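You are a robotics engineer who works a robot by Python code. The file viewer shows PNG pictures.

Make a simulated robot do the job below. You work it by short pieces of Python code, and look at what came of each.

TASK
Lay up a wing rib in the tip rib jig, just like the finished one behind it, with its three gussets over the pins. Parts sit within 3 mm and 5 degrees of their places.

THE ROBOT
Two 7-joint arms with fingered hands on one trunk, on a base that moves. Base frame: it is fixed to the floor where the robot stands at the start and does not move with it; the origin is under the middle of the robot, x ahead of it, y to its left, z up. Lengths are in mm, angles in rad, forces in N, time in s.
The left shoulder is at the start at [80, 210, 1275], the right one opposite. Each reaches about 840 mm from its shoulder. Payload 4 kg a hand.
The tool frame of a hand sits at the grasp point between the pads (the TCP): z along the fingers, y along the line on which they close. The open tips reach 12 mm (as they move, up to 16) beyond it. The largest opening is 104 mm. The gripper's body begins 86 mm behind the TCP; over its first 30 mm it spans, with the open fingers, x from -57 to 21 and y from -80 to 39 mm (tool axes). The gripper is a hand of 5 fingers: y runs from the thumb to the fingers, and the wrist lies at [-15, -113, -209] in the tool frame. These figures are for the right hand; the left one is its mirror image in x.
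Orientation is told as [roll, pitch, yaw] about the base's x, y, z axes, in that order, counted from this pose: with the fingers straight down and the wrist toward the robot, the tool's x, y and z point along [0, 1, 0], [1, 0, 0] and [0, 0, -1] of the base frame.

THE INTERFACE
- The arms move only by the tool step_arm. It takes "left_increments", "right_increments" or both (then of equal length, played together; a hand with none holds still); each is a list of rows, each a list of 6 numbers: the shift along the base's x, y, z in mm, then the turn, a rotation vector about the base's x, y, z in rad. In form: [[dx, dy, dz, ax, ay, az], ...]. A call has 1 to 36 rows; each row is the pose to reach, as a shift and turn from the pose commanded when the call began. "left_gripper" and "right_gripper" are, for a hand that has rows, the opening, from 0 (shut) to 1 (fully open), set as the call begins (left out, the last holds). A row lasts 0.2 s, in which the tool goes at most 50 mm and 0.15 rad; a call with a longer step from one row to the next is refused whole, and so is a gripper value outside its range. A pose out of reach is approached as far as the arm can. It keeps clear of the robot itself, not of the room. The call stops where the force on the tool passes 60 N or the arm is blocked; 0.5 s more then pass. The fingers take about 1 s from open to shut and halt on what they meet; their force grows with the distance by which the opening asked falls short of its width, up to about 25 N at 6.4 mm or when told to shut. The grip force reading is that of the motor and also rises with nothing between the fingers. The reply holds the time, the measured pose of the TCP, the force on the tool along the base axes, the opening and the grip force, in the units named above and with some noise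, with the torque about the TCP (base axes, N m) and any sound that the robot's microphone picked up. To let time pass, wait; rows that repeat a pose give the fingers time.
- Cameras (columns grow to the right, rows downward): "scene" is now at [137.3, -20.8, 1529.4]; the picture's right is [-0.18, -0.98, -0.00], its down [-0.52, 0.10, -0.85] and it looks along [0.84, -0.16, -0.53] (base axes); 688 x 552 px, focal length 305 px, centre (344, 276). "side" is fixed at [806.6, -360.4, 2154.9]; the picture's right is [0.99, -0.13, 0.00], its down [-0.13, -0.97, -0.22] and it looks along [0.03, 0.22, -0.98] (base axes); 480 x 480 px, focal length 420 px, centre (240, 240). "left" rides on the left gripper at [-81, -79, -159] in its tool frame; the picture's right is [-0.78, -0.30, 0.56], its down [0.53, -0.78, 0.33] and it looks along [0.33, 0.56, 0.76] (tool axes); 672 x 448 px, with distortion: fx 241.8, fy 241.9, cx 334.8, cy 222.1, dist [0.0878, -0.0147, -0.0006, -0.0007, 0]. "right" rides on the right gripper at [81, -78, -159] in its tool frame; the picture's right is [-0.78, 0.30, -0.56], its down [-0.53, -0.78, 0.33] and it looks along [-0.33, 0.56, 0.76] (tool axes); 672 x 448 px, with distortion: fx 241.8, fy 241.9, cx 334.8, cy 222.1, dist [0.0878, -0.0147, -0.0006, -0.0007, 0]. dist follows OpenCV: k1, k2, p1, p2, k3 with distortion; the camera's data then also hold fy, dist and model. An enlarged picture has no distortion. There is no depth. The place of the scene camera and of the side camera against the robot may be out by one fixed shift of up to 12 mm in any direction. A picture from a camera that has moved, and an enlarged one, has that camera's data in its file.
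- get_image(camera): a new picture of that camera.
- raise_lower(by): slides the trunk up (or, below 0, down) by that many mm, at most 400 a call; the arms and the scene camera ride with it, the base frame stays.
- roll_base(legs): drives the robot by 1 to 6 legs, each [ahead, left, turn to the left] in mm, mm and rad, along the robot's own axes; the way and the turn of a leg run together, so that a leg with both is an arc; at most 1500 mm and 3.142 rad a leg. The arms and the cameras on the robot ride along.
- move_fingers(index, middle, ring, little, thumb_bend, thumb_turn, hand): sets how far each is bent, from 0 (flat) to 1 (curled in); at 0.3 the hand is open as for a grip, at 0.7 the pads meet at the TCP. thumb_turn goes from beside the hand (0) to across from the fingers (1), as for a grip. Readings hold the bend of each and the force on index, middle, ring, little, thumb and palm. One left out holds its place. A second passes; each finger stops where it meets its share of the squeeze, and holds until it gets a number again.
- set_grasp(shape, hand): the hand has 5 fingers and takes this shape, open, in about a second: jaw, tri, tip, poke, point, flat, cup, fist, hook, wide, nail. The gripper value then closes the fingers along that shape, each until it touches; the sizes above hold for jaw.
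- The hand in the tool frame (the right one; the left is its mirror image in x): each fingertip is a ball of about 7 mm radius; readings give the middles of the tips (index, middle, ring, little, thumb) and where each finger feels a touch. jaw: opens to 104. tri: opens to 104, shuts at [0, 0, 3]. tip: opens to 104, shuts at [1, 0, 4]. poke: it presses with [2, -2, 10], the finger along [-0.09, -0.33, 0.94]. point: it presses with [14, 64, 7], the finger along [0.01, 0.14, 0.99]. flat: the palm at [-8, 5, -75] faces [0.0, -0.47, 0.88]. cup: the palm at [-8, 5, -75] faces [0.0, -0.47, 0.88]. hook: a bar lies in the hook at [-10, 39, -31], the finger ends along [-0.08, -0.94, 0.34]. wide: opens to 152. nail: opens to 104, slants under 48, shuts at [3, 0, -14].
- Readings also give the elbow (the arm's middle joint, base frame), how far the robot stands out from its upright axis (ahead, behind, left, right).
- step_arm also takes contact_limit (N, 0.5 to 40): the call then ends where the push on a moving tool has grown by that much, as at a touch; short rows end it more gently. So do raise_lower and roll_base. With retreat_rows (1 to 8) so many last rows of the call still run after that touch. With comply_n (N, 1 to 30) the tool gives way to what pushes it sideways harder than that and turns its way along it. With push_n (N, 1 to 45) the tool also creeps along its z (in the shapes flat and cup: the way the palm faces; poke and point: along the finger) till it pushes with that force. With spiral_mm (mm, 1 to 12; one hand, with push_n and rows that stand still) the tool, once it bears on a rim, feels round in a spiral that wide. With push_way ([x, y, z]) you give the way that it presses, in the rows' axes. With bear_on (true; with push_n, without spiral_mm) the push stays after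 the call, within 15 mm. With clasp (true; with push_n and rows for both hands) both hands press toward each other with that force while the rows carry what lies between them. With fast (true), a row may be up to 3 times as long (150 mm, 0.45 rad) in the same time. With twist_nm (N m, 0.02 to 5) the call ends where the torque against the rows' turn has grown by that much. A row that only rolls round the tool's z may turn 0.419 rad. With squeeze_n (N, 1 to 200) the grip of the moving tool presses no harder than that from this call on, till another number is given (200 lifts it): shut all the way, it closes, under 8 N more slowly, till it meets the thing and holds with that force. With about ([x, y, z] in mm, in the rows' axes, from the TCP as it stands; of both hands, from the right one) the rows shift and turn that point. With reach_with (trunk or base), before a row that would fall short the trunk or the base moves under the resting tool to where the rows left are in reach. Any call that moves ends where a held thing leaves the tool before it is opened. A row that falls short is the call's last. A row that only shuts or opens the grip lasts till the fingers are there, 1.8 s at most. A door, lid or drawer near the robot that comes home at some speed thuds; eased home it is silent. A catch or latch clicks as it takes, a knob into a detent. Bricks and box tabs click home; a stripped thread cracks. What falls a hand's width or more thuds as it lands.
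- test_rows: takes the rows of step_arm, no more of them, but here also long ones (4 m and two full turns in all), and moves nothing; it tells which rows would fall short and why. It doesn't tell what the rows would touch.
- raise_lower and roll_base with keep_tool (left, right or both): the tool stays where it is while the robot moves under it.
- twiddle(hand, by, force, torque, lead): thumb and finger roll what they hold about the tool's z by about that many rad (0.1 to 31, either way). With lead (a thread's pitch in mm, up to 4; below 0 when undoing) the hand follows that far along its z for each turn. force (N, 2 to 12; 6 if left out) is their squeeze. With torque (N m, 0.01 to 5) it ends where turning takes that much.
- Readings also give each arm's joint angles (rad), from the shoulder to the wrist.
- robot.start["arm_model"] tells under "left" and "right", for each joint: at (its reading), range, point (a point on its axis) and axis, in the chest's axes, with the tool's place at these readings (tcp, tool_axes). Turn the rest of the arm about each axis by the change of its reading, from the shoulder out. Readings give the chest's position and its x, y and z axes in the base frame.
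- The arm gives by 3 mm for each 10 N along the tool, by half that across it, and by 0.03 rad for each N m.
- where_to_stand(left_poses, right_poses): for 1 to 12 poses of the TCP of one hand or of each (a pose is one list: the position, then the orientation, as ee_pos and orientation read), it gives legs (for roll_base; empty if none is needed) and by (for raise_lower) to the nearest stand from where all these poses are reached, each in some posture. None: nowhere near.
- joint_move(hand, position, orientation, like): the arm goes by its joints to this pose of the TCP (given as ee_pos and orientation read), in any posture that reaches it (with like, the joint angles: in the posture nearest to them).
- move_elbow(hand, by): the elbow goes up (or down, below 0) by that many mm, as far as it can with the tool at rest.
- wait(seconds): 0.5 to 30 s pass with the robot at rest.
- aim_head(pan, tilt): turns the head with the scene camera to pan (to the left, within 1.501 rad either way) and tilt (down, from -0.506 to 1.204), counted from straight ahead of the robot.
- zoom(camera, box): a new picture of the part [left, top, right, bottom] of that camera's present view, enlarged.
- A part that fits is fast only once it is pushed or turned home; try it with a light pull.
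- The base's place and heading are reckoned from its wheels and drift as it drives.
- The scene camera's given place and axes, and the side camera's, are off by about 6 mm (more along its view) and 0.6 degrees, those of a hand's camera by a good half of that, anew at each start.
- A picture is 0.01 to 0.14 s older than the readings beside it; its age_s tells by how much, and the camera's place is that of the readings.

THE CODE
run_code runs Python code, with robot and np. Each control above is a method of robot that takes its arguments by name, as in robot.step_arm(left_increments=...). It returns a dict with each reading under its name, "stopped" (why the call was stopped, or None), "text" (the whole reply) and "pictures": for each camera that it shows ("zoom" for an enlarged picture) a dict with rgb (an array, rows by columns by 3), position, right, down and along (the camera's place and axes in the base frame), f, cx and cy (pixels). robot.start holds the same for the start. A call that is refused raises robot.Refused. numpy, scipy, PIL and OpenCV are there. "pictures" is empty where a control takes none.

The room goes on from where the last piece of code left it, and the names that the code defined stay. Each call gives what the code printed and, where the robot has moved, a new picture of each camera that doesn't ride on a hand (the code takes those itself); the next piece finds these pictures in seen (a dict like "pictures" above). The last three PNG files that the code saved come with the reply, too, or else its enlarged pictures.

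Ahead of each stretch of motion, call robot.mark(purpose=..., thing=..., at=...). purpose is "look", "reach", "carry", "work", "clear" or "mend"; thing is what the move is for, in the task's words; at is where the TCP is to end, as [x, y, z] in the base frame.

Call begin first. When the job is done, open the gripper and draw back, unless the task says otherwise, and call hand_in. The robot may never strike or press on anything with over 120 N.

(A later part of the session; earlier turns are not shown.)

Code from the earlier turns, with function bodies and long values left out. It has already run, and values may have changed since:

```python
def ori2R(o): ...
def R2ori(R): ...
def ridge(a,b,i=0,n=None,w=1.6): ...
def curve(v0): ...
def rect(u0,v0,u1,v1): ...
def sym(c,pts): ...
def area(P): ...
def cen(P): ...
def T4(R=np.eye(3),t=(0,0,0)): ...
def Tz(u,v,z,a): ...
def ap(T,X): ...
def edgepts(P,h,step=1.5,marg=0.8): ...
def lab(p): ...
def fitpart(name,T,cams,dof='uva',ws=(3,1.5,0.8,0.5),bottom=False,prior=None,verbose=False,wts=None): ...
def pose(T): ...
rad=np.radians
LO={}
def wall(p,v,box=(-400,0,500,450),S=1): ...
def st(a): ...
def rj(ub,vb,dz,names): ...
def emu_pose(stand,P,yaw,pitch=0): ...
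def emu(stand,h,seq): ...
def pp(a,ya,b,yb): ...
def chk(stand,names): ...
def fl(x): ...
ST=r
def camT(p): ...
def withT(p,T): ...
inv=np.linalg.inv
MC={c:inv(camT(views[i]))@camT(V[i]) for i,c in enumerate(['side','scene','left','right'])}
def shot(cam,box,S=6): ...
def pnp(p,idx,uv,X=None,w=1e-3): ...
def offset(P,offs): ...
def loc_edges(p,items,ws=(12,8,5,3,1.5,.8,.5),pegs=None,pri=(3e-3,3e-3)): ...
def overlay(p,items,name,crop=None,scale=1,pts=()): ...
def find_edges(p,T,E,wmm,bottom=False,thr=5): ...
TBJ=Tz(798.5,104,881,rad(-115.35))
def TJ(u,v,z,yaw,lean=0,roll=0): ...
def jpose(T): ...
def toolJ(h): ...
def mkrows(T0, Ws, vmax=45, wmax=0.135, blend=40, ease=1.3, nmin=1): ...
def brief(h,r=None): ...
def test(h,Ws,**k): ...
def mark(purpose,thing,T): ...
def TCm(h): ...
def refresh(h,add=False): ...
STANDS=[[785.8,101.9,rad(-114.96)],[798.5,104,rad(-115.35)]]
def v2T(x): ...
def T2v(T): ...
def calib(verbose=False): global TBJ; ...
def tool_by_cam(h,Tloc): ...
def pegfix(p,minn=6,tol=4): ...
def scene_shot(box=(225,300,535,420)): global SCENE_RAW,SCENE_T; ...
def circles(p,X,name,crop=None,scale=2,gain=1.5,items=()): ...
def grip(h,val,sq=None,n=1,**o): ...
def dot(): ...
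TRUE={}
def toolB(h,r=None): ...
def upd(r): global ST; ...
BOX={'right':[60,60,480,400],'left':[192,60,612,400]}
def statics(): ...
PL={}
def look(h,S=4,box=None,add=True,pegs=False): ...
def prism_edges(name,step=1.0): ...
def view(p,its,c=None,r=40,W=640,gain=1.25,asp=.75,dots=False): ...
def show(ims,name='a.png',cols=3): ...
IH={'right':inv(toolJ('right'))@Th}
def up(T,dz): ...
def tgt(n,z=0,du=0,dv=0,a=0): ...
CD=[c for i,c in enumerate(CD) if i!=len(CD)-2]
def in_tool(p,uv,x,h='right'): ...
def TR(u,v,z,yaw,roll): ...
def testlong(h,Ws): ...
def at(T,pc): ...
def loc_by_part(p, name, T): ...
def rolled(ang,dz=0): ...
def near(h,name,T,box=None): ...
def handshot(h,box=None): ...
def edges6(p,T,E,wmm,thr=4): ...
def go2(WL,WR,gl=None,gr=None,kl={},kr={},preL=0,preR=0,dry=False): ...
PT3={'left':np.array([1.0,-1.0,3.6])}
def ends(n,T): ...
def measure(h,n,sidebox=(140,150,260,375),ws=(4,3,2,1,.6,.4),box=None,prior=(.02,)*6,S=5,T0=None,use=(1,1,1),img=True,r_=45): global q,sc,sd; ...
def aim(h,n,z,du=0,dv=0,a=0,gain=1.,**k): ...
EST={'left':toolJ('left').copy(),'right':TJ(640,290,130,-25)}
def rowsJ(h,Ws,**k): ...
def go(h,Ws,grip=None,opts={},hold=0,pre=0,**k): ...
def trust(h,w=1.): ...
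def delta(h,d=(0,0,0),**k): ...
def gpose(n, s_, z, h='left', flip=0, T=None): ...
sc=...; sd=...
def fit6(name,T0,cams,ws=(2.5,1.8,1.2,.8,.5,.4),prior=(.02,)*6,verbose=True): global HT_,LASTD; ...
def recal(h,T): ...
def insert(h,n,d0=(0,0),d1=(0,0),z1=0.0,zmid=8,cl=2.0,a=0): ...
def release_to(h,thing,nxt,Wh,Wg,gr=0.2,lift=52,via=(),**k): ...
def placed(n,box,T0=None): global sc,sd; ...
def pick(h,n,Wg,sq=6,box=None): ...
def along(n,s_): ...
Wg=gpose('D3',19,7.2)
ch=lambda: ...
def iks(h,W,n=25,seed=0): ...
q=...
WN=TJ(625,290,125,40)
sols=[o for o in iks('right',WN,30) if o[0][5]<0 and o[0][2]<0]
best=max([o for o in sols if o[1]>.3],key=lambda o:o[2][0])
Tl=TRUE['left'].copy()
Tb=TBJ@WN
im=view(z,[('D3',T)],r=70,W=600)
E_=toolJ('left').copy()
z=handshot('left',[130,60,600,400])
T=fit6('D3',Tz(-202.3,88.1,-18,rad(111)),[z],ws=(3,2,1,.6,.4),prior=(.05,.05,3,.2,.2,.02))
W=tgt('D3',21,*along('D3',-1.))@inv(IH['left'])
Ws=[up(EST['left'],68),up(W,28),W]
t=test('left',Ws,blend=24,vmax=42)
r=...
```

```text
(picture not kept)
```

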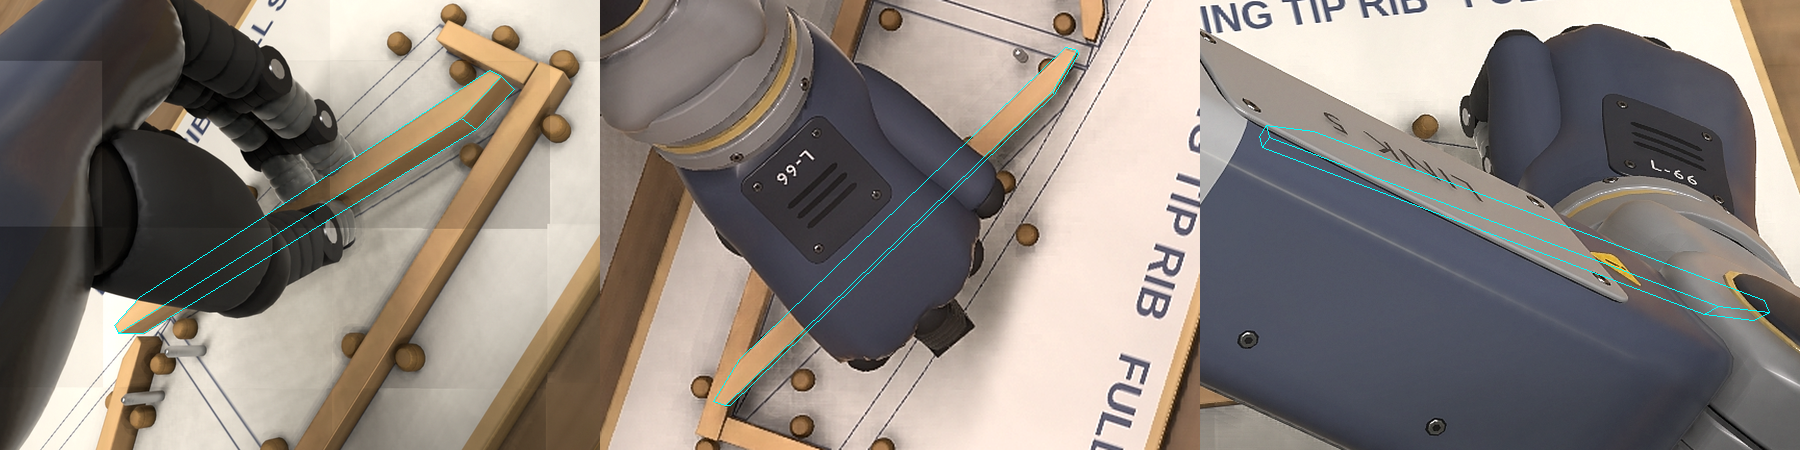

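```python
for n in('U3','LC'):
    PL[n]=fitpart(n,PL[n],[shot('side',[140,150,260,375])],dof='uva',ws=(1,.6,.4),prior=[.05,.05,.05]); print(n,pose(PL[n]))
def look(h,S=4,box=None,add=True,pegs=False):
    p=shot(h,box or BOX[h],S); p=withT(p,toolJ(h)@TCm(h)@MC[h]); o=pegfix(p) if pegs else None
    if o is not None:
        q=o[0]; msg='pegs %d err %.2f'%(len(o[1]),o[3].mean())
        if pegs=='both' or len(o[1])<10:
            q,n,e=loc_edges(q,statics(),ws=(.8,.5),pegs=(o[1],o[2]),pri=(.05,.05)); msg+=' edges %d %.2f'%(n,e)
    else:
        q,n,e=loc_edges(p,statics(),ws=(4,3,1.5,.8,.5),pri=(.1,.1)); msg='edges %d %.2f'%(n,e)
        if n<400:
            q,n,e=loc_edges(p,statics(),ws=(4,3,1.5,.8,.5),pri=(.15,2.5)); msg+=' (few) %d %.2f'%(n,e); add=False
    T=tool_by_cam(h,camT(q)); d=jpose(T)-jpose(toolJ(h)); TRUE[h]=T
    if add: CD.append((h,p['Traw'],camT(q),len(STANDS)-1,1))
    print(' look',h,msg,'tool',jpose(T),'vs reading',d); dot(); return q
r=aim('left','D3',13.5,*along('D3',-1.2),vmax=6,hold=1)
Th=measure('left','D3',sidebox=(150,280,230,360),ws=(1.5,1,.6,.4),img=False,use=(1,1,0)); trust('left')
```

```text
U3 [500.28  25.45   0.     0.     0.    -1.38]
LC [252.95   2.8    0.37  -0.01  -0.    -0.03]
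left t=132.3 stop: None J [435.95  41.64  25.57   0.61   1.05 -29.09] F [ 0.5  -1.31  0.2 ] open 1.4 gf 5.7 ff [3.0, 3.5, 0.0, 0.1, 6.7, 0.0] chestz 1355.5
 look left edges 548 0.09 tool [435.37  40.29  25.88   0.52   1.17 -29.11] vs reading [-0.59 -1.34  0.31 -0.09  0.12 -0.01]
 fit D3 [418.04  48.07  14.11  -0.43   0.33   0.02] sd [0.09 0.08 0.12 0.37 0.19 0.04] | left [113  53  15] 0.09 ; side [101   0   0] 0.10
  err [-1.81 -0.03 14.11 -0.43  0.33  0.02]
  ends err [[-1.82 -0.06 14.26]
 [-1.8  -0.01 13.96]]
  inhand [ 18.67  -1.75  12.14 178.55   0.45 150.87]
  off command [-0.58 -0.73  0.8 ] [-0.35  0.09  0.02]
at 132 s; pictures: scene, side, dot.png
```

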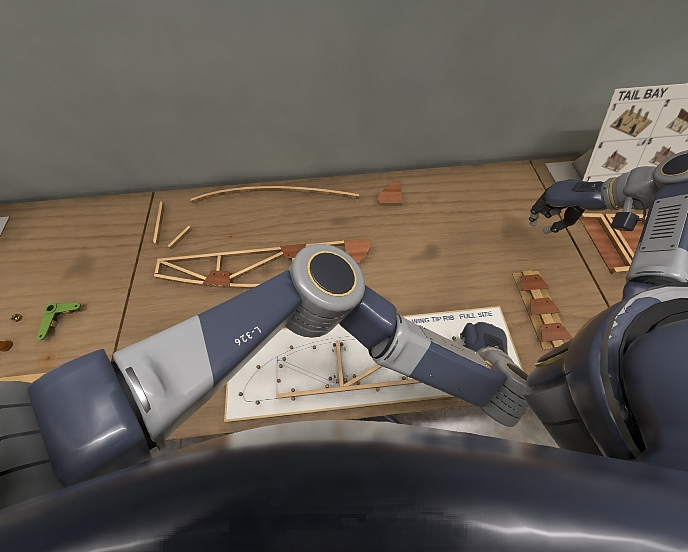

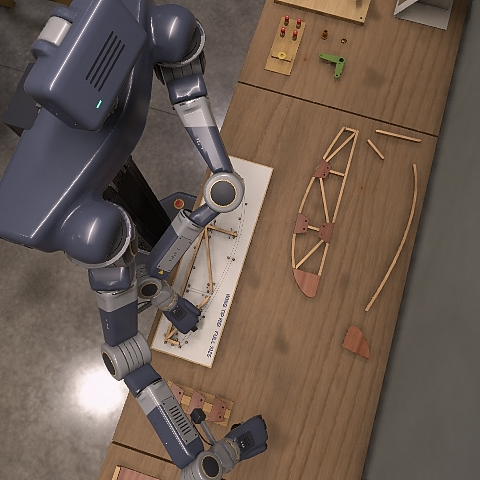

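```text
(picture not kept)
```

```python
r=insert('left','D3',along('D3',-1.0),along('D3',0.0),z1=0)
Th=measure('left','D3',sidebox=(150,280,230,360),ws=(1.5,1,.6,.4),img=False,use=(1,1,0)); trust('left')
show([view(c,[('D3',Th)],c=cc,r=30,W=560) for c,cc in((sd,(488,15,6)),(q,(488,15,6)),(sd,(350,85,6)))])
```

```text
left t=134.2 stop: stopped in row 5 (left hand): the force on the tool changed by as much as was asked; the commanded pose now lies on the row's line, as far along as the tool got J [436.06  41.28  12.48   1.15   0.89 -29.11] F [ 0.49 -0.1  -0.2 ] open 0.9 gf 5.8 ff [2.9, 3.8, 0.0, 0.0, 6.6, 0.1] chestz 1355.5
 look left edges 505 0.08 tool [435.92  40.6   12.09   1.08   0.94 -29.05] vs reading [-0.14 -0.69 -0.4  -0.07  0.06  0.06]
 fit D3 [419.15  47.99   0.6   -0.27   0.61  -0.11] sd [0.1  0.09 0.12 0.47 0.25 0.05] | left [112  28   9] 0.07 ; side [69  0  0] 0.09
  err [-0.7  -0.11  0.6  -0.27  0.61 -0.11]
  ends err [[-0.63  0.03  1.23]
 [-0.78 -0.26 -0.04]]
  inhand [ 18.06  -1.91  11.75 178.33  -0.31 151.06]
  off command [-0.14 -0.69 -0.4 ] [-0.07  0.06  0.06]
at 134 s; pictures: scene, side, dot.png, a.png
```

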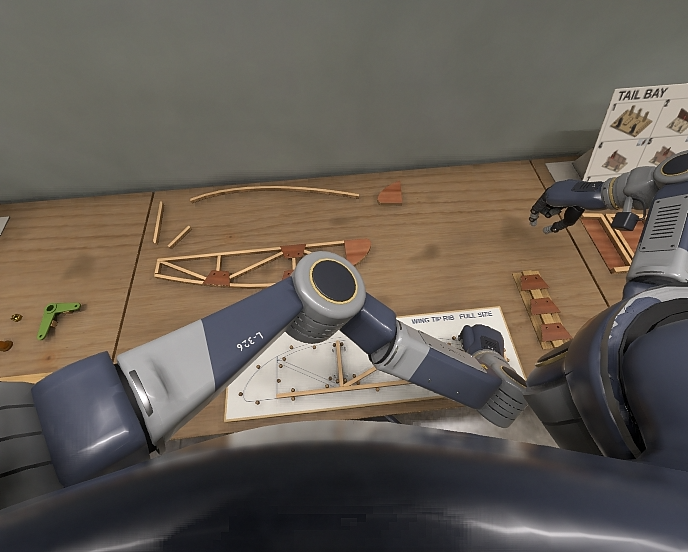

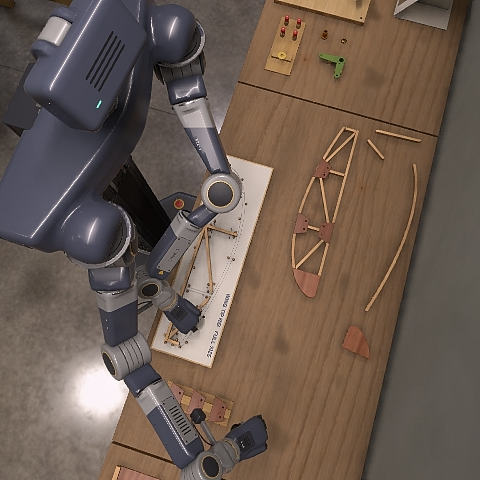

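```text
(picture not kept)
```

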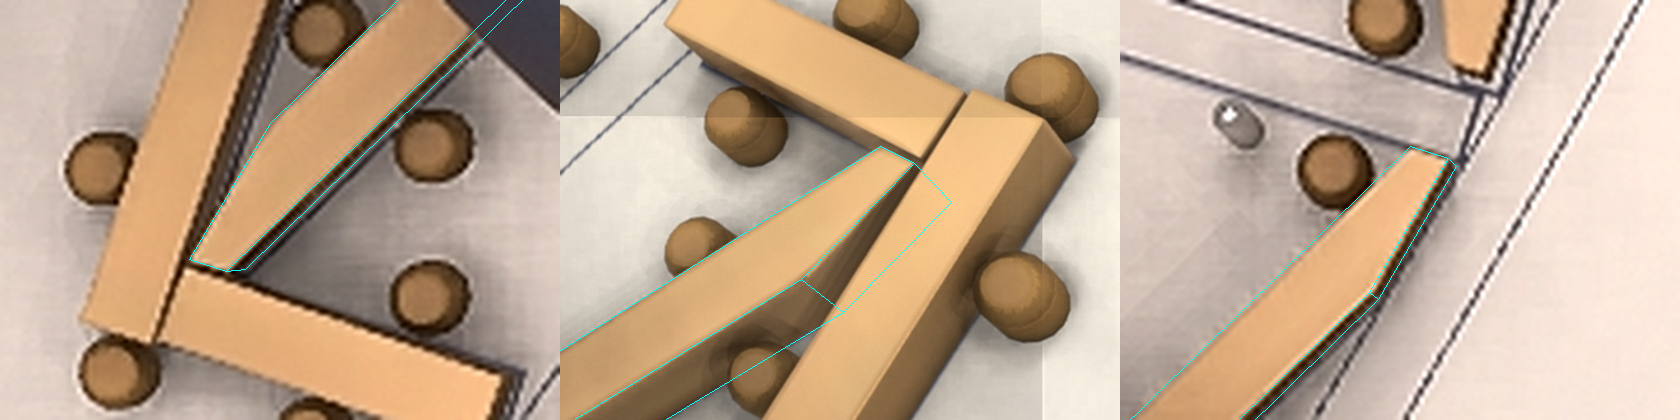

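```python
r=delta('left',(*along('D3',.9),-.2),hold=1)
LO['U2']=LO['U2']@Tz(0,0,0,np.pi) if False else LO['U2']
Wg=gpose('U2',8.5,7.4); Wh=up(Wg,29); print(jpose(Wg),jpose(tgt('U2',a=180)@inv(LO['U2'])@Wg))
t=test('left',[up(EST['left'],55),up(Wh,40),Wh,Wg],blend=24); print(t)
if t.startswith('every'):
    mark('clear','tail diagonal',up(EST['left'],55)); r=grip('left',.18)
    mark('reach','short upright',Wg)
    r=go('left',[up(EST['left'],55),up(Wh,40),Wh],blend=24,grip=None); print(r['left_joint angles'],ap(inv(TBJ),r['left_elbow']))
    placed('D3',(150,280,230,360))
    q=look('left',box=[180,0,672,448]); trust('left',0)
    z=handshot('left',[230,120,520,330]); show([view(z,[('U2',LO['U2'])],r=60),view(sd,[(n,PL[n]) for n in PL],c=(420,50,0),r=110)])
```

```text
left t=134.7 stop: None J [438.04  41.57  11.8    1.2    0.9  -29.1 ] F [-0.36  0.05  0.3 ] open 0.9 gf 6.6 ff [2.8, 4.0, 0.0, 0.0, 6.7, 0.1] chestz 1355.5
[-268.1   460.84   -7.      0.      0.     52.42] [339.7  38.9  11.    0.    0.  -90. ]
every row is in reach
left t=136.2 stop: None J [438.07  41.51  11.9    1.2    0.89 -29.1 ] F [-0.55 -0.48  0.2 ] open 17.3 gf 0.1 ff [0.0, 0.0, 0.0, 0.0, 0.1, 0.0] chestz 1355.5
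  tips [[-7.1, 17.3, 3.7], [7.6, 17.1, 3.4], [24.5, -6.9, -57.2], [37.0, -8.1, -63.9], [0.1, -17.8, 2.8]]
left t=141.2 stop: None J [-265.63  461.62   23.11    0.35    0.08   52.23] F [-0.32 -0.26  0.1 ] open 17.1 gf 0.1 ff [0.0, 0.1, 0.0, 0.0, 0.0, 0.1] chestz 1356.6
[0.599, 1.236, -1.99, 0.789, 0.833, -0.918, 1.616] [-269.9   130.4   388.03]
scene pegs 22 err 0.07 moved [-0.69 -0.09  0.08 -0.    0.05 -0.02]
  placed D3 err [ 0.67 -0.26 -0.    0.    0.   -0.31]
  ends err [[ 0.87  0.15 -0.  ]
 [ 0.46 -0.67 -0.  ]]
 look left edges 468 0.05 tool [-264.72  461.81   23.1     0.27    0.13   52.36] vs reading [ 0.92  0.19 -0.01 -0.08  0.05  0.12]
  off command [3.38 0.97 1.1 ] [ 0.27  0.13 -0.06]
at 141 s; pictures: scene, side, dot.png, a.png
```

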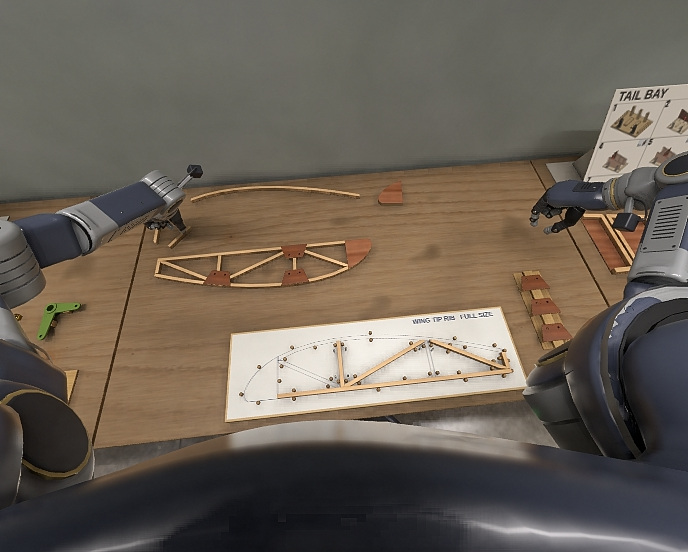

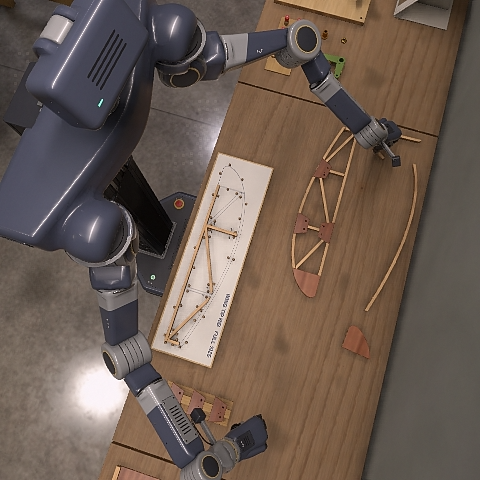

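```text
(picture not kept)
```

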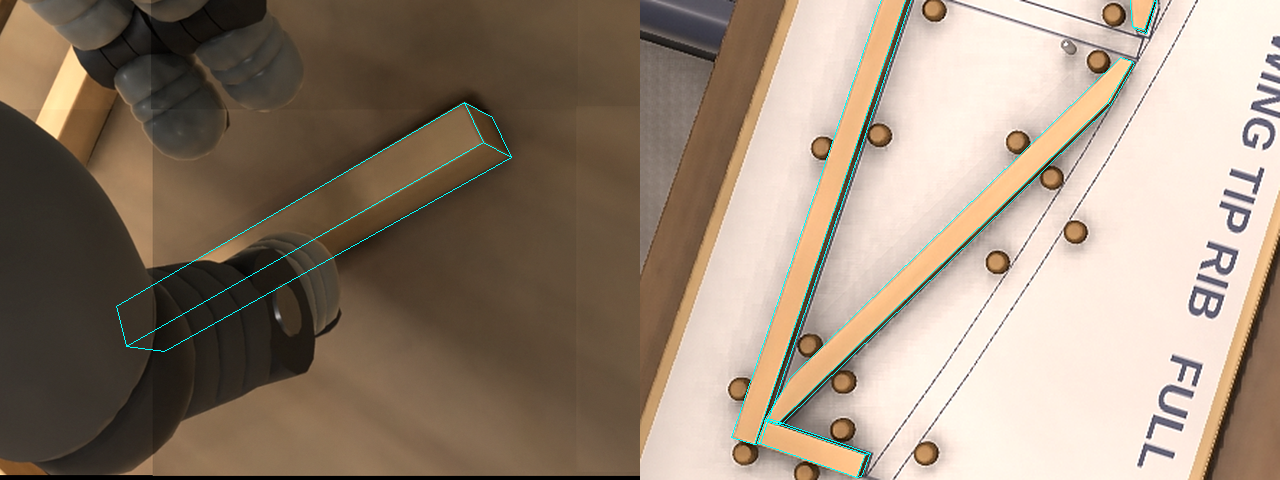

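```python
def pick(h,n,Wg,sq=6,box=None,gr=None):
    r=go(h,[Wg],vmax=14,grip=gr)
    q=look(h,box=box or [180,0,672,448],add=False); trust(h,0)
    e=(inv(Wg)@toolJ(h))[:3,3]
    if abs(e[1])>2.6 or e[2]<-1.6 or e[2]>1.8:
        print('correct',e); trust(h,.8); r=go(h,[Wg],hold=1); q=look(h,box=box or [180,0,672,448],add=False)
    trust(h,.8); T0=LO.pop(n); Tt=toolJ(h).copy()
    r=grip(h,0,sq=sq)
    if r[h+'_grasp_force']<sq*.6: r=grip(h,0,sq=sq,n=3)
    TRUE[h]=Tt
    z=handshot(h,[130,60,600,400] if h=='left' else None); best=None
    for da in(-5,0,5):
        T=fit6(n,T0@Tz(0,0,0,rad(da)),[z],ws=(3,2,1,.6,.4),prior=(.05,.05,3,.2,.2,.02),verbose=False); sc_=len(LASTD[0][1])
        if best is None or sc_>best[0]: best=(sc_,T)
    T=best[1]; IH[h]=inv(Tt)@T; print('  inhand',pose(IH[h]),best[0])
    return z,T
trust('left',.75)
z,T=pick('left','U2',Wg,gr=.21); IH['left']=IH['left']@Tz(0,0,0,np.pi)
W=tgt('U2',19,0,.6)@inv(IH['left']); print(jpose(W))
Ws=[up(EST['left'],66),up(W,28),W]; t=test('left',Ws,blend=24,vmax=44); print(t)
if t.startswith('every') and ST['left_finger forces'][4]>3:
    mark('carry','short upright',tgt('U2')@inv(IH['left']))
    r=go('left',Ws,blend=24,vmax=44,hold=1); print(r['left_joint angles'],ap(inv(TBJ),r['left_elbow']))
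    Th=measure('left','U2',sidebox=(160,250,240,330),r_=60); trust('left',.75)
```

```text
off command [3.38 0.97 1.1 ] [ 0.27  0.13 -0.06]
left t=143.3 stop: None J [-270.42  460.14   -7.31    0.02   -0.09   52.33] F [-0.27  0.1   1.  ] open 20.6 gf 0.0 ff [1.2, 0.2, 0.1, 0.0, 0.0, 0.0] chestz 1356.6
 look left edges 430 0.04 tool [-268.23  461.37   -7.19   -0.1    -0.05   52.37] vs reading [ 2.19  1.24  0.12 -0.12  0.04  0.03]
  off command [-0.14  0.53 -0.19] [-0.1  -0.05 -0.05]
  off command [-0.14  0.53 -0.19] [-0.1  -0.05 -0.05]
left t=144.2 stop: None J [-270.01  460.02   -6.8     0.03   -0.03   52.33] F [-0.93  0.34  0.5 ] open 1.2 gf 6.2 ff [1.5, 1.0, 0.0, 0.0, 3.1, 0.1] chestz 1356.6
  tips [[-9.5, 5.6, 5.2], [8.0, 6.5, 3.6], [24.8, -7.4, -55.0], [36.3, -8.9, -62.1], [0.9, -12.7, 4.2]]
  inhand [  9.37  -2.19  10.81 179.14  -1.88 -89.79] 87
[341.87  39.3   29.87  -1.88  -0.85 -89.79]
every row is in reach
left t=149.2 stop: None J [338.28  39.49  28.12  -1.72  -0.91 -89.84] F [-0.66  0.46 -0.1 ] open 3.8 gf 5.7 ff [3.1, 2.8, 0.0, 0.0, 5.9, 0.1] chestz 1355.8
[-0.447, 1.339, -2.204, 1.431, 0.756, -0.424, 0.965] [ 20.15 179.33 419.63]
 look left edges 609 0.12 tool [336.18  38.82  28.15  -1.77  -0.83 -89.93] vs reading [-2.1  -0.68  0.03 -0.05  0.08 -0.08]
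scene pegs 13 err 0.06 moved [ 0.67  0.39 -0.22  0.04 -0.03  0.02]
 fit U2 [334.81  48.33  15.83  -1.25   3.94  -1.29] sd [0.23 0.19 0.55 0.59 0.69 0.29] | left [45 22  9] 0.03 ; side [3 0 0] 0.02 ; scene [30 13  0] 0.21
  err [-4.49  0.43 15.83 -1.25  3.94 -1.29]
  ends err [[-5.33  0.44 16.71]
 [-3.65  0.41 14.96]]
  inhand [  9.69  -0.98  12.21 179.62  -2.19  91.3 ]
  off command [-5.69 -0.49 -1.72] [ 0.11  0.02 -0.13]
at 149 s; pictures: scene, side, dot.png, a.png
```

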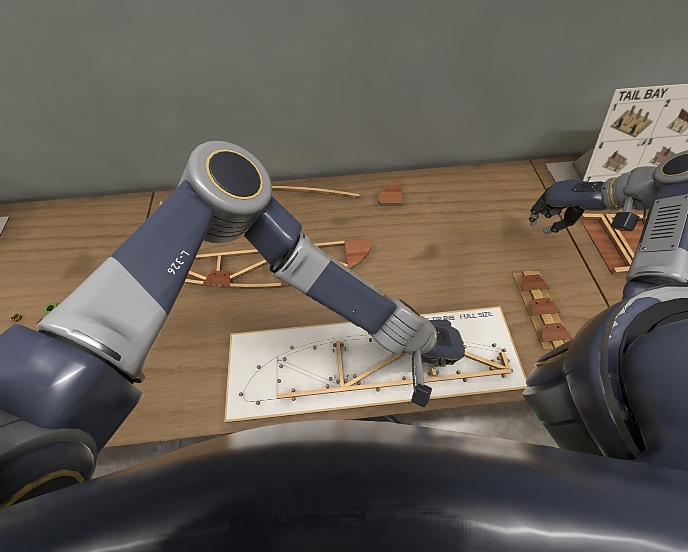

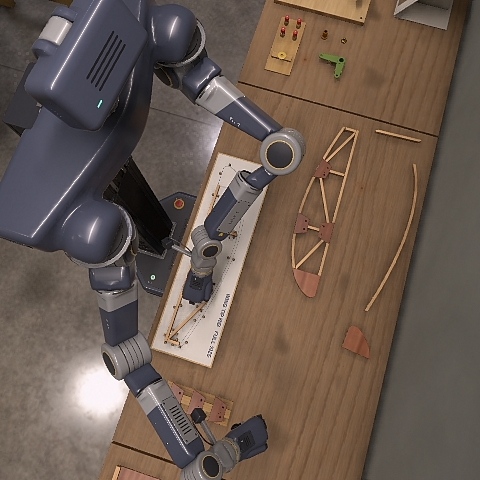

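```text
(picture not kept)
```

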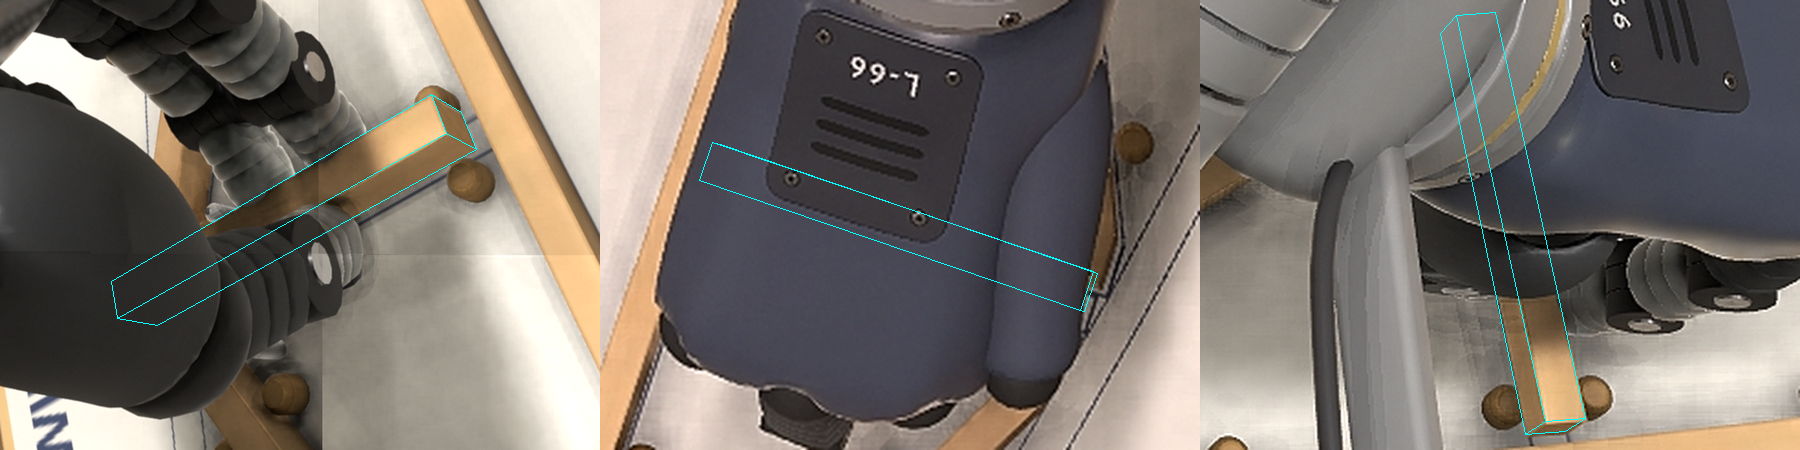

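```python
r=aim('left','U2',13.8,-.3,.5,vmax=5,hold=1)
Th=measure('left','U2',sidebox=(160,250,240,330),ws=(1.5,1,.6,.4),r_=60); trust('left')
```

```text
left t=150.6 stop: None J [343.26  38.85  26.59   2.36   0.06 -88.4 ] F [-0.54 -0.25  0.  ] open 3.7 gf 6.1 ff [2.8, 2.7, 0.1, 0.0, 5.7, 0.1] chestz 1355.7
 look left edges 582 0.13 tool [340.64  38.1   26.91   2.35   0.08 -88.4 ] vs reading [-2.63 -0.75  0.32 -0.    0.02  0.  ]
scene pegs 13 err 0.06 moved [-0.3  -0.72  0.2  -0.06  0.01 -0.01]
 fit U2 [339.6   47.68  15.11  -0.16  -0.15   0.26] sd [0.25 0.2  0.51 0.59 0.55 0.31] | left [42 22 10] 0.03 ; side [1 0 0] 0.08 ; scene [28 13  0] 0.11
  err [ 0.3  -0.22 15.11 -0.16 -0.15  0.26]
  ends err [[ 0.49 -0.22 15.22]
 [ 0.12 -0.22 15.  ]]
  inhand [  9.59  -1.25  11.77 179.71  -2.2   91.34]
  off command [ 0.91 -0.56  0.93] [ 0.15 -0.25  0.31]
at 151 s; pictures: scene, side, dot.png, a.png
```

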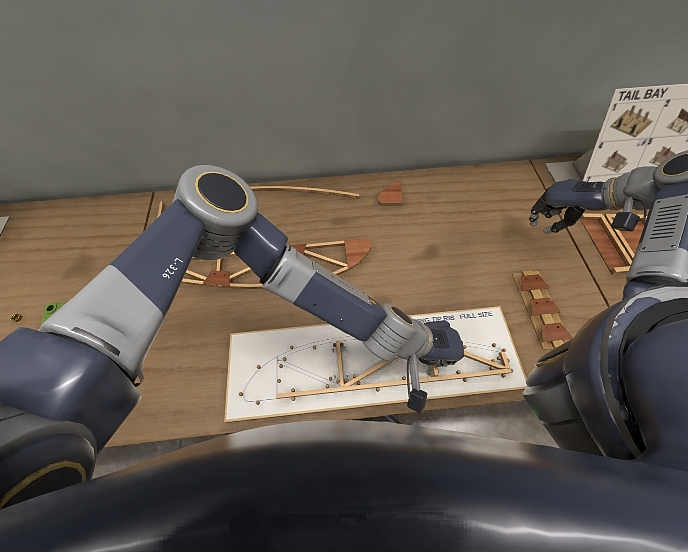

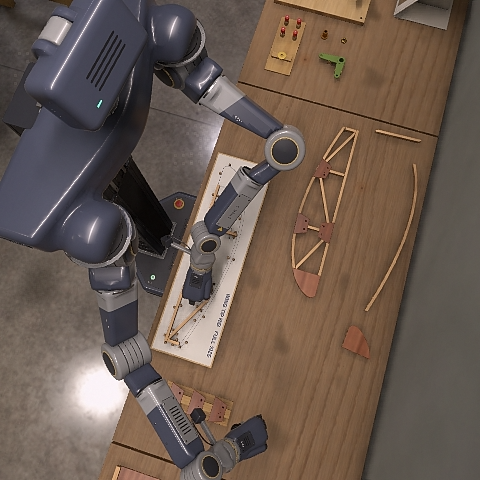

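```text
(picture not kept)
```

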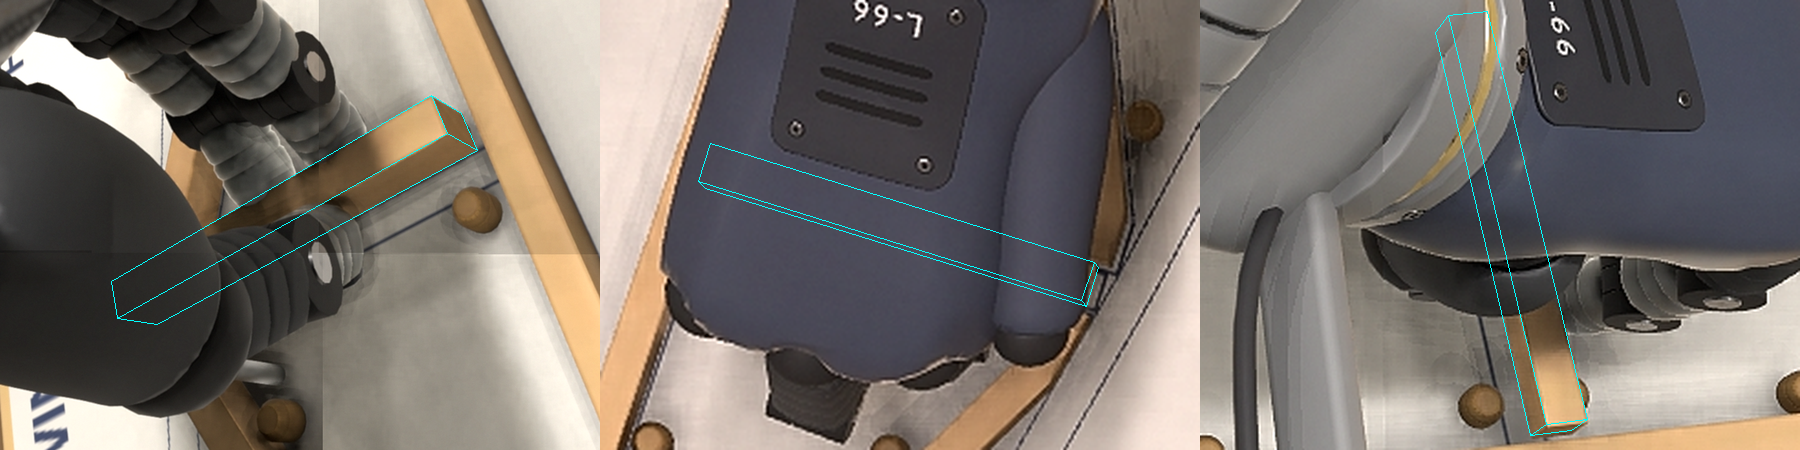

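```python
r=insert('left','U2',(-.1,.5),(0,-.45),z1=0,zmid=9)
Th=measure('left','U2',sidebox=(160,250,240,330),ws=(1.5,1,.6,.4),r_=60); trust('left')
```

```text
left t=152.1 stop: None J [342.59  39.65  12.66   2.28   0.4  -88.84] F [ 0.47 -0.77  0.  ] open 1.7 gf 6.2 ff [3.2, 3.0, 0.0, 0.1, 5.9, 0.1] chestz 1355.2
 look left edges 573 0.12 tool [340.22  38.12  12.95   2.27   0.42 -88.87] vs reading [-2.37 -1.53  0.3  -0.01  0.02 -0.03]
scene pegs 14 err 0.06 moved [-0.01 -0.58  0.23 -0.05  0.   -0.  ]
 fit U2 [339.6   47.75   0.38  -1.    -2.37  -0.43] sd [0.26 0.31 0.52 0.81 1.03 0.34] | left [44  4  8] 0.05 ; side [1 0 0] 0.03 ; scene [30  8  0] 0.18
  err [ 0.3  -0.15  0.38 -1.   -2.37 -0.43]
  ends err [[-0.03 -0.15  1.08]
 [ 0.62 -0.16 -0.32]]
  inhand [  9.54  -0.93  12.61 178.52   0.12  91.53]
  off command [-0.1   0.3   1.18] [ 0.06  0.18 -0.21]
at 152 s; pictures: scene, side, dot.png, a.png
```

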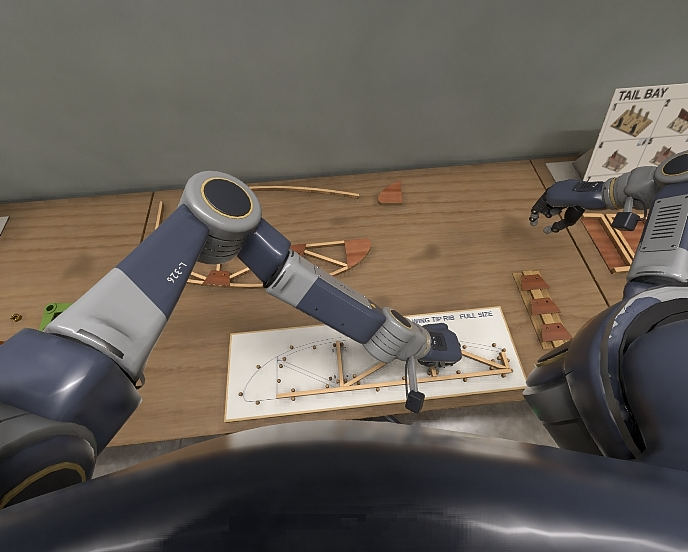

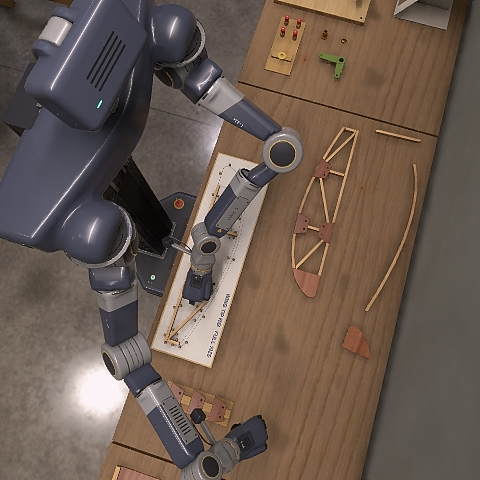

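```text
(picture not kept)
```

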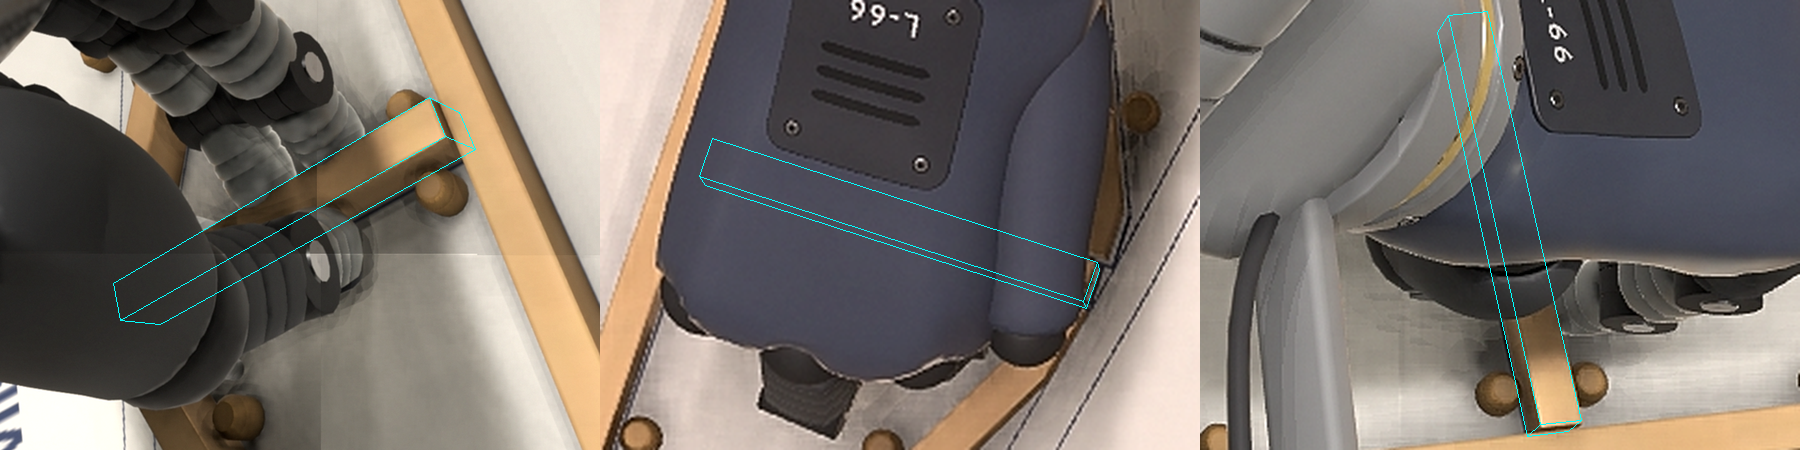

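```python
print('base in J',ap(inv(TBJ),[*ST['robot x, y, heading'][:2],0]))
def go2(WL,WR,gl=None,gr=None,kl={},kr={},preL=0,preR=0,dry=False,opts={}):
    a=[[0.]*6]*preL+rowsJ('left',WL,**kl).tolist(); b=[[0.]*6]*preR+rowsJ('right',WR,**kr).tolist(); n=max(len(a),len(b))
    a+=[a[-1]]*(n-len(a)); b+=[b[-1]]*(n-len(b)); o=dict(left_increments=a,right_increments=b)
    if dry: return robot.test_rows(**o)['text'].split('\nleft fingertips')[0]
    if gl is not None: o['left_gripper']=gl
    if gr is not None: o['right_gripper']=gr
    r=upd(robot.step_arm(**o,**opts)); brief('left'); brief('right')
    for h,Ws in(('left',WL),('right',WR)): EST[h]=toolJ(h).copy() if r['stopped'] else Ws[-1].copy()
    return r
PT3['right']=np.array([0.5,-0.5,3.6])
GN=inv(tgt('N'))@at(TJ(-35.5,17.2,7.6,92.9),PT3['right'])
WgN=LO['N']@GN; LO['D1']=LO['D1']@Tz(0,0,0,np.pi); WgD=gpose('D1',0,7.4); print(jpose(WgN),jpose(WgD),jpose(tgt('D1')@inv(LO['D1'])@WgD))
for F in(90,110):
    sh=T4(t=(0,-F,0))
    print(F,go2([up(EST['left'],55),sh@up(WgD,60),sh@up(WgD,35),sh@WgD],[sh@up(WgN,60),sh@up(WgN,35),sh@WgN],dry=True,kl=dict(blend=24)))
```

```text
base in J [ 115.07 -176.08 -879.47]
[333.38 524.55  -6.8    0.     0.    86.34] [-342.33  513.15   -7.      0.      0.     92.38] [ 68.33  43.42  11.     0.     0.   -27.95]
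90 right hand would fall short: row 9, 10, 11, 12, 13, 14, 15, 16, 17, 18, 19, 20, 21, 22, 23, 24, 25, 26, 27 (row 9: joint 4 at its end (1 is at the shoulder); short by 12.0 mm and 0.0 rad; the last pose is in reach with the trunk moved by -50.0 mm; with reach_with the robot looks for a place from which the rows are in reach)
110 every row is in reach
at 152 s; pictures: scene, side
```

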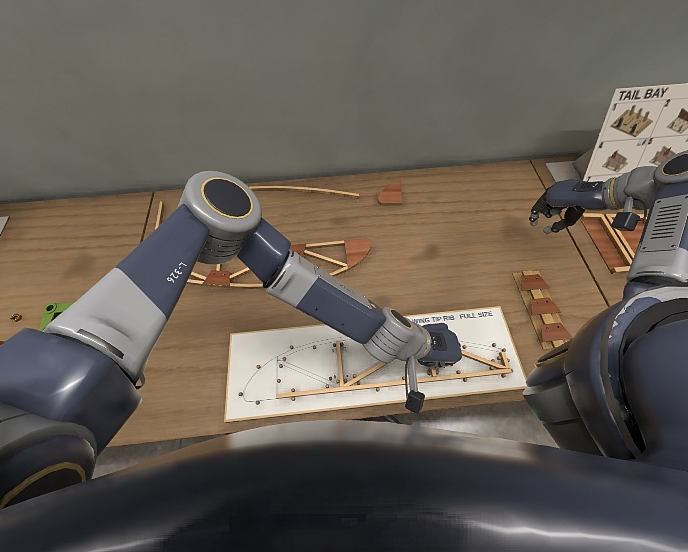

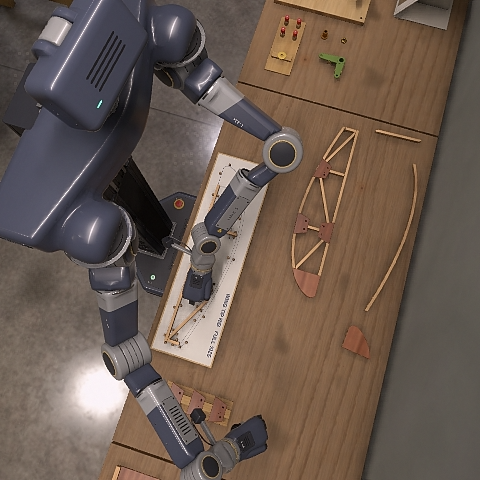

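```python
r=delta('left',(0,-.3,-.7))
mark('clear','short upright',up(EST['left'],55)); r=grip('left',.18)
mark('reach','front diagonal and nose block',WgD)
r=upd(robot.set_grasp(shape='tri',hand='right')); print(r['right_fingertips'])
F=125; sh=T4(t=(0,-F,0))
r=go2([up(EST['left'],55),sh@up(WgD,70),sh@up(WgD,42)],[sh@up(WgN,70),sh@up(WgN,45)],gr=.86,kl=dict(blend=24),kr=dict(vmax=30),preR=3)
placed('U2',(160,250,240,330))
show([view(sd,[(n,PL[n]) for n in PL],c=(339,50,6),r=70),view(sc,[(n,PL[n]) for n in PL],c=(339,50,6),r=70)])
def roll(a,l=0,t=0):
    b0=np.array(ST['robot x, y, heading']); r=upd(robot.roll_base(legs=[[float(a),float(l),float(t)]])); b1=np.array(r['robot x, y, heading'])
    D=inv(TBJ)@Tz(*b1[:2],0,b1[2])@inv(Tz(*b0[:2],0,b0[2]))@TBJ
    for h in EST: EST[h]=D@EST[h]
    STANDS.append([TBJ[0,3],TBJ[1,3],rad(pose(TBJ)[5])]); print('rolled',r['stopped'],pose(D),ap(inv(TBJ),[*b1[:2],0])); return r
r=roll(F); brief('left'); brief('right')
```

```text
left t=152.5 stop: None J [342.65  38.46  11.19   2.33   0.37 -88.79] F [0.1  0.27 1.7 ] open 1.7 gf 5.7 ff [3.0, 3.1, 0.0, 0.0, 7.4, 0.0] chestz 1355.3
left t=154.0 stop: None J [342.45  37.9   10.9    2.31   0.37 -88.88] F [0.63 0.3  0.  ] open 22.5 gf 0.1 ff [0.1, 0.0, 0.1, 0.0, 0.7, 0.1] chestz 1355.2
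  tips [[-8.8, 15.8, 4.4], [8.1, 15.9, 3.7], [24.8, -7.4, -55.7], [36.5, -6.4, -63.4], [0.1, -20.3, 3.0]]
[[6.3, 55.7, 3.7], [-9.3, 52.6, 4.3], [-24.8, -6.7, -55.3], [-36.0, -8.6, -61.7], [0.1, -57.8, 1.8]]
left t=161.3 stop: None J [-340.08  388.3    35.89    0.09   -0.08   92.44] F [-0.51  0.86  0.8 ] open 18.5 gf 0.1 ff [0.0, 0.1, 0.0, 0.1, 0.1, 0.1] chestz 1357.1
right t=161.3 stop: None J [334.5  398.52  38.15  -0.01   0.14  86.43] F [0.77 0.25 0.3 ] open 91.7 gf 0.1 ff [0.0, 0.1, 0.0, 0.0, 0.0, 0.1] chestz 1357.1
scene pegs 16 err 0.04 moved [-0.18 -0.13  0.06 -0.01  0.01 -0.01]
  placed U2 err [ 0.16 -0.75  0.11  0.    0.   -0.64]
  ends err [[-0.29 -0.74  0.11]
 [ 0.61 -0.75  0.11]]
rolled None [  1.22 135.29   0.     0.     0.    -0.17] [ 115.76  -41.13 -879.47]
left t=163.4 stop: None J [-338.46  522.57   34.82   -0.09    0.11   92.34] F [-0.17  0.36  0.1 ] open 18.5 gf 0.1 ff [0.0, 0.0, 0.1, 0.1, 0.1, 0.0] chestz 1355.7
right t=163.4 stop: None J [334.1  532.2   38.53  -0.02   0.21  86.38] F [-0.3   0.63  0.3 ] open 91.7 gf 0.0 ff [0.0, 0.1, 0.0, 0.0, 0.1, 0.1] chestz 1355.7
at 163 s; pictures: scene, side, a.png
```

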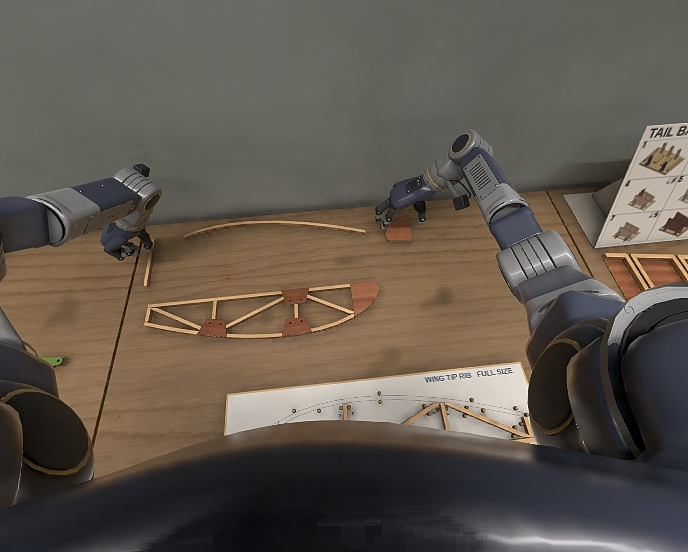

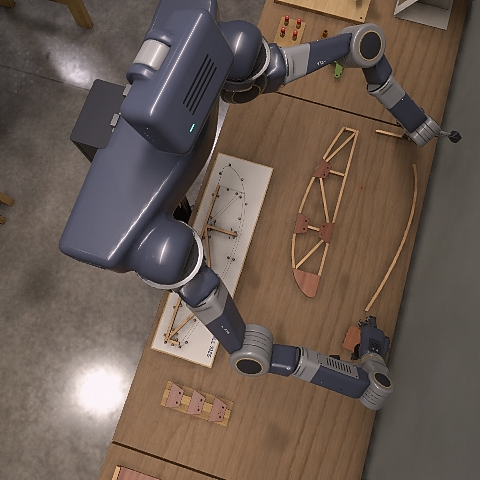

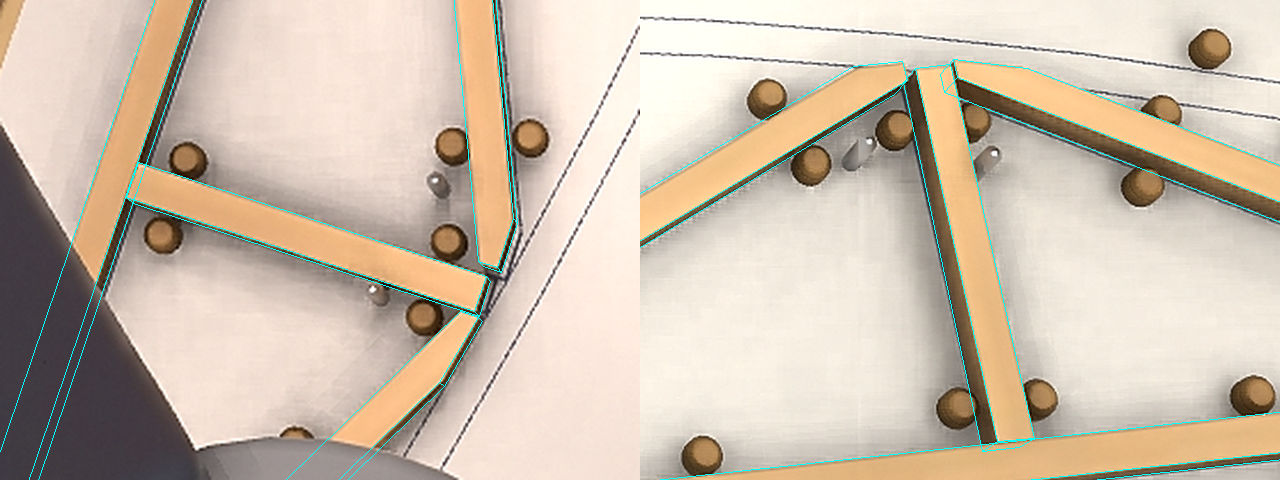

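```python
ql=look('left',box=[180,0,672,448]); trust('left',.85)
qr=look('right',box=[0,0,500,448]); trust('right',.85)
zl=handshot('left',[130,60,600,400]); zr=handshot('right',[150,120,480,400])
sd=shot('side',[330,300,410,380])
tips=ap(toolJ('right'),ST['right_fingertips']); print(ST['right_fingertips'])
circles(zr,tips[[0,1,4]],'b.png',items=[('N',LO['N'])],crop=(0,0,zr['rgb'].shape[1],zr['rgb'].shape[0]),scale=.5)
show([view(zl,[('D1',LO['D1'])],r=80),view(sd,[('N',LO['N'])],r=80)])
```

```text
look left edges 301 0.07 (few) 302 0.07 tool [-338.1   521.8    33.89   -0.08    0.33   92.42] vs reading [ 0.37 -0.77 -0.93  0.01  0.22  0.08]
  off command [ 1.85 -2.67 -1.11] [-0.08  0.33  0.21]
 look right edges 853 0.10 tool [333.34 531.17  38.12   0.04   0.14  86.43] vs reading [-0.76 -1.03 -0.42  0.06 -0.06  0.05]
  off command [-2.45 -2.67 -0.08] [0.04 0.14 0.26]
[[8.0, 47.8, 6.1], [-9.1, 51.3, 4.5], [-24.8, -6.7, -55.3], [-36.0, -8.6, -61.7], [0.2, -52.1, 3.4]]
at 163 s; pictures: dot.png, b.png, a.png
```

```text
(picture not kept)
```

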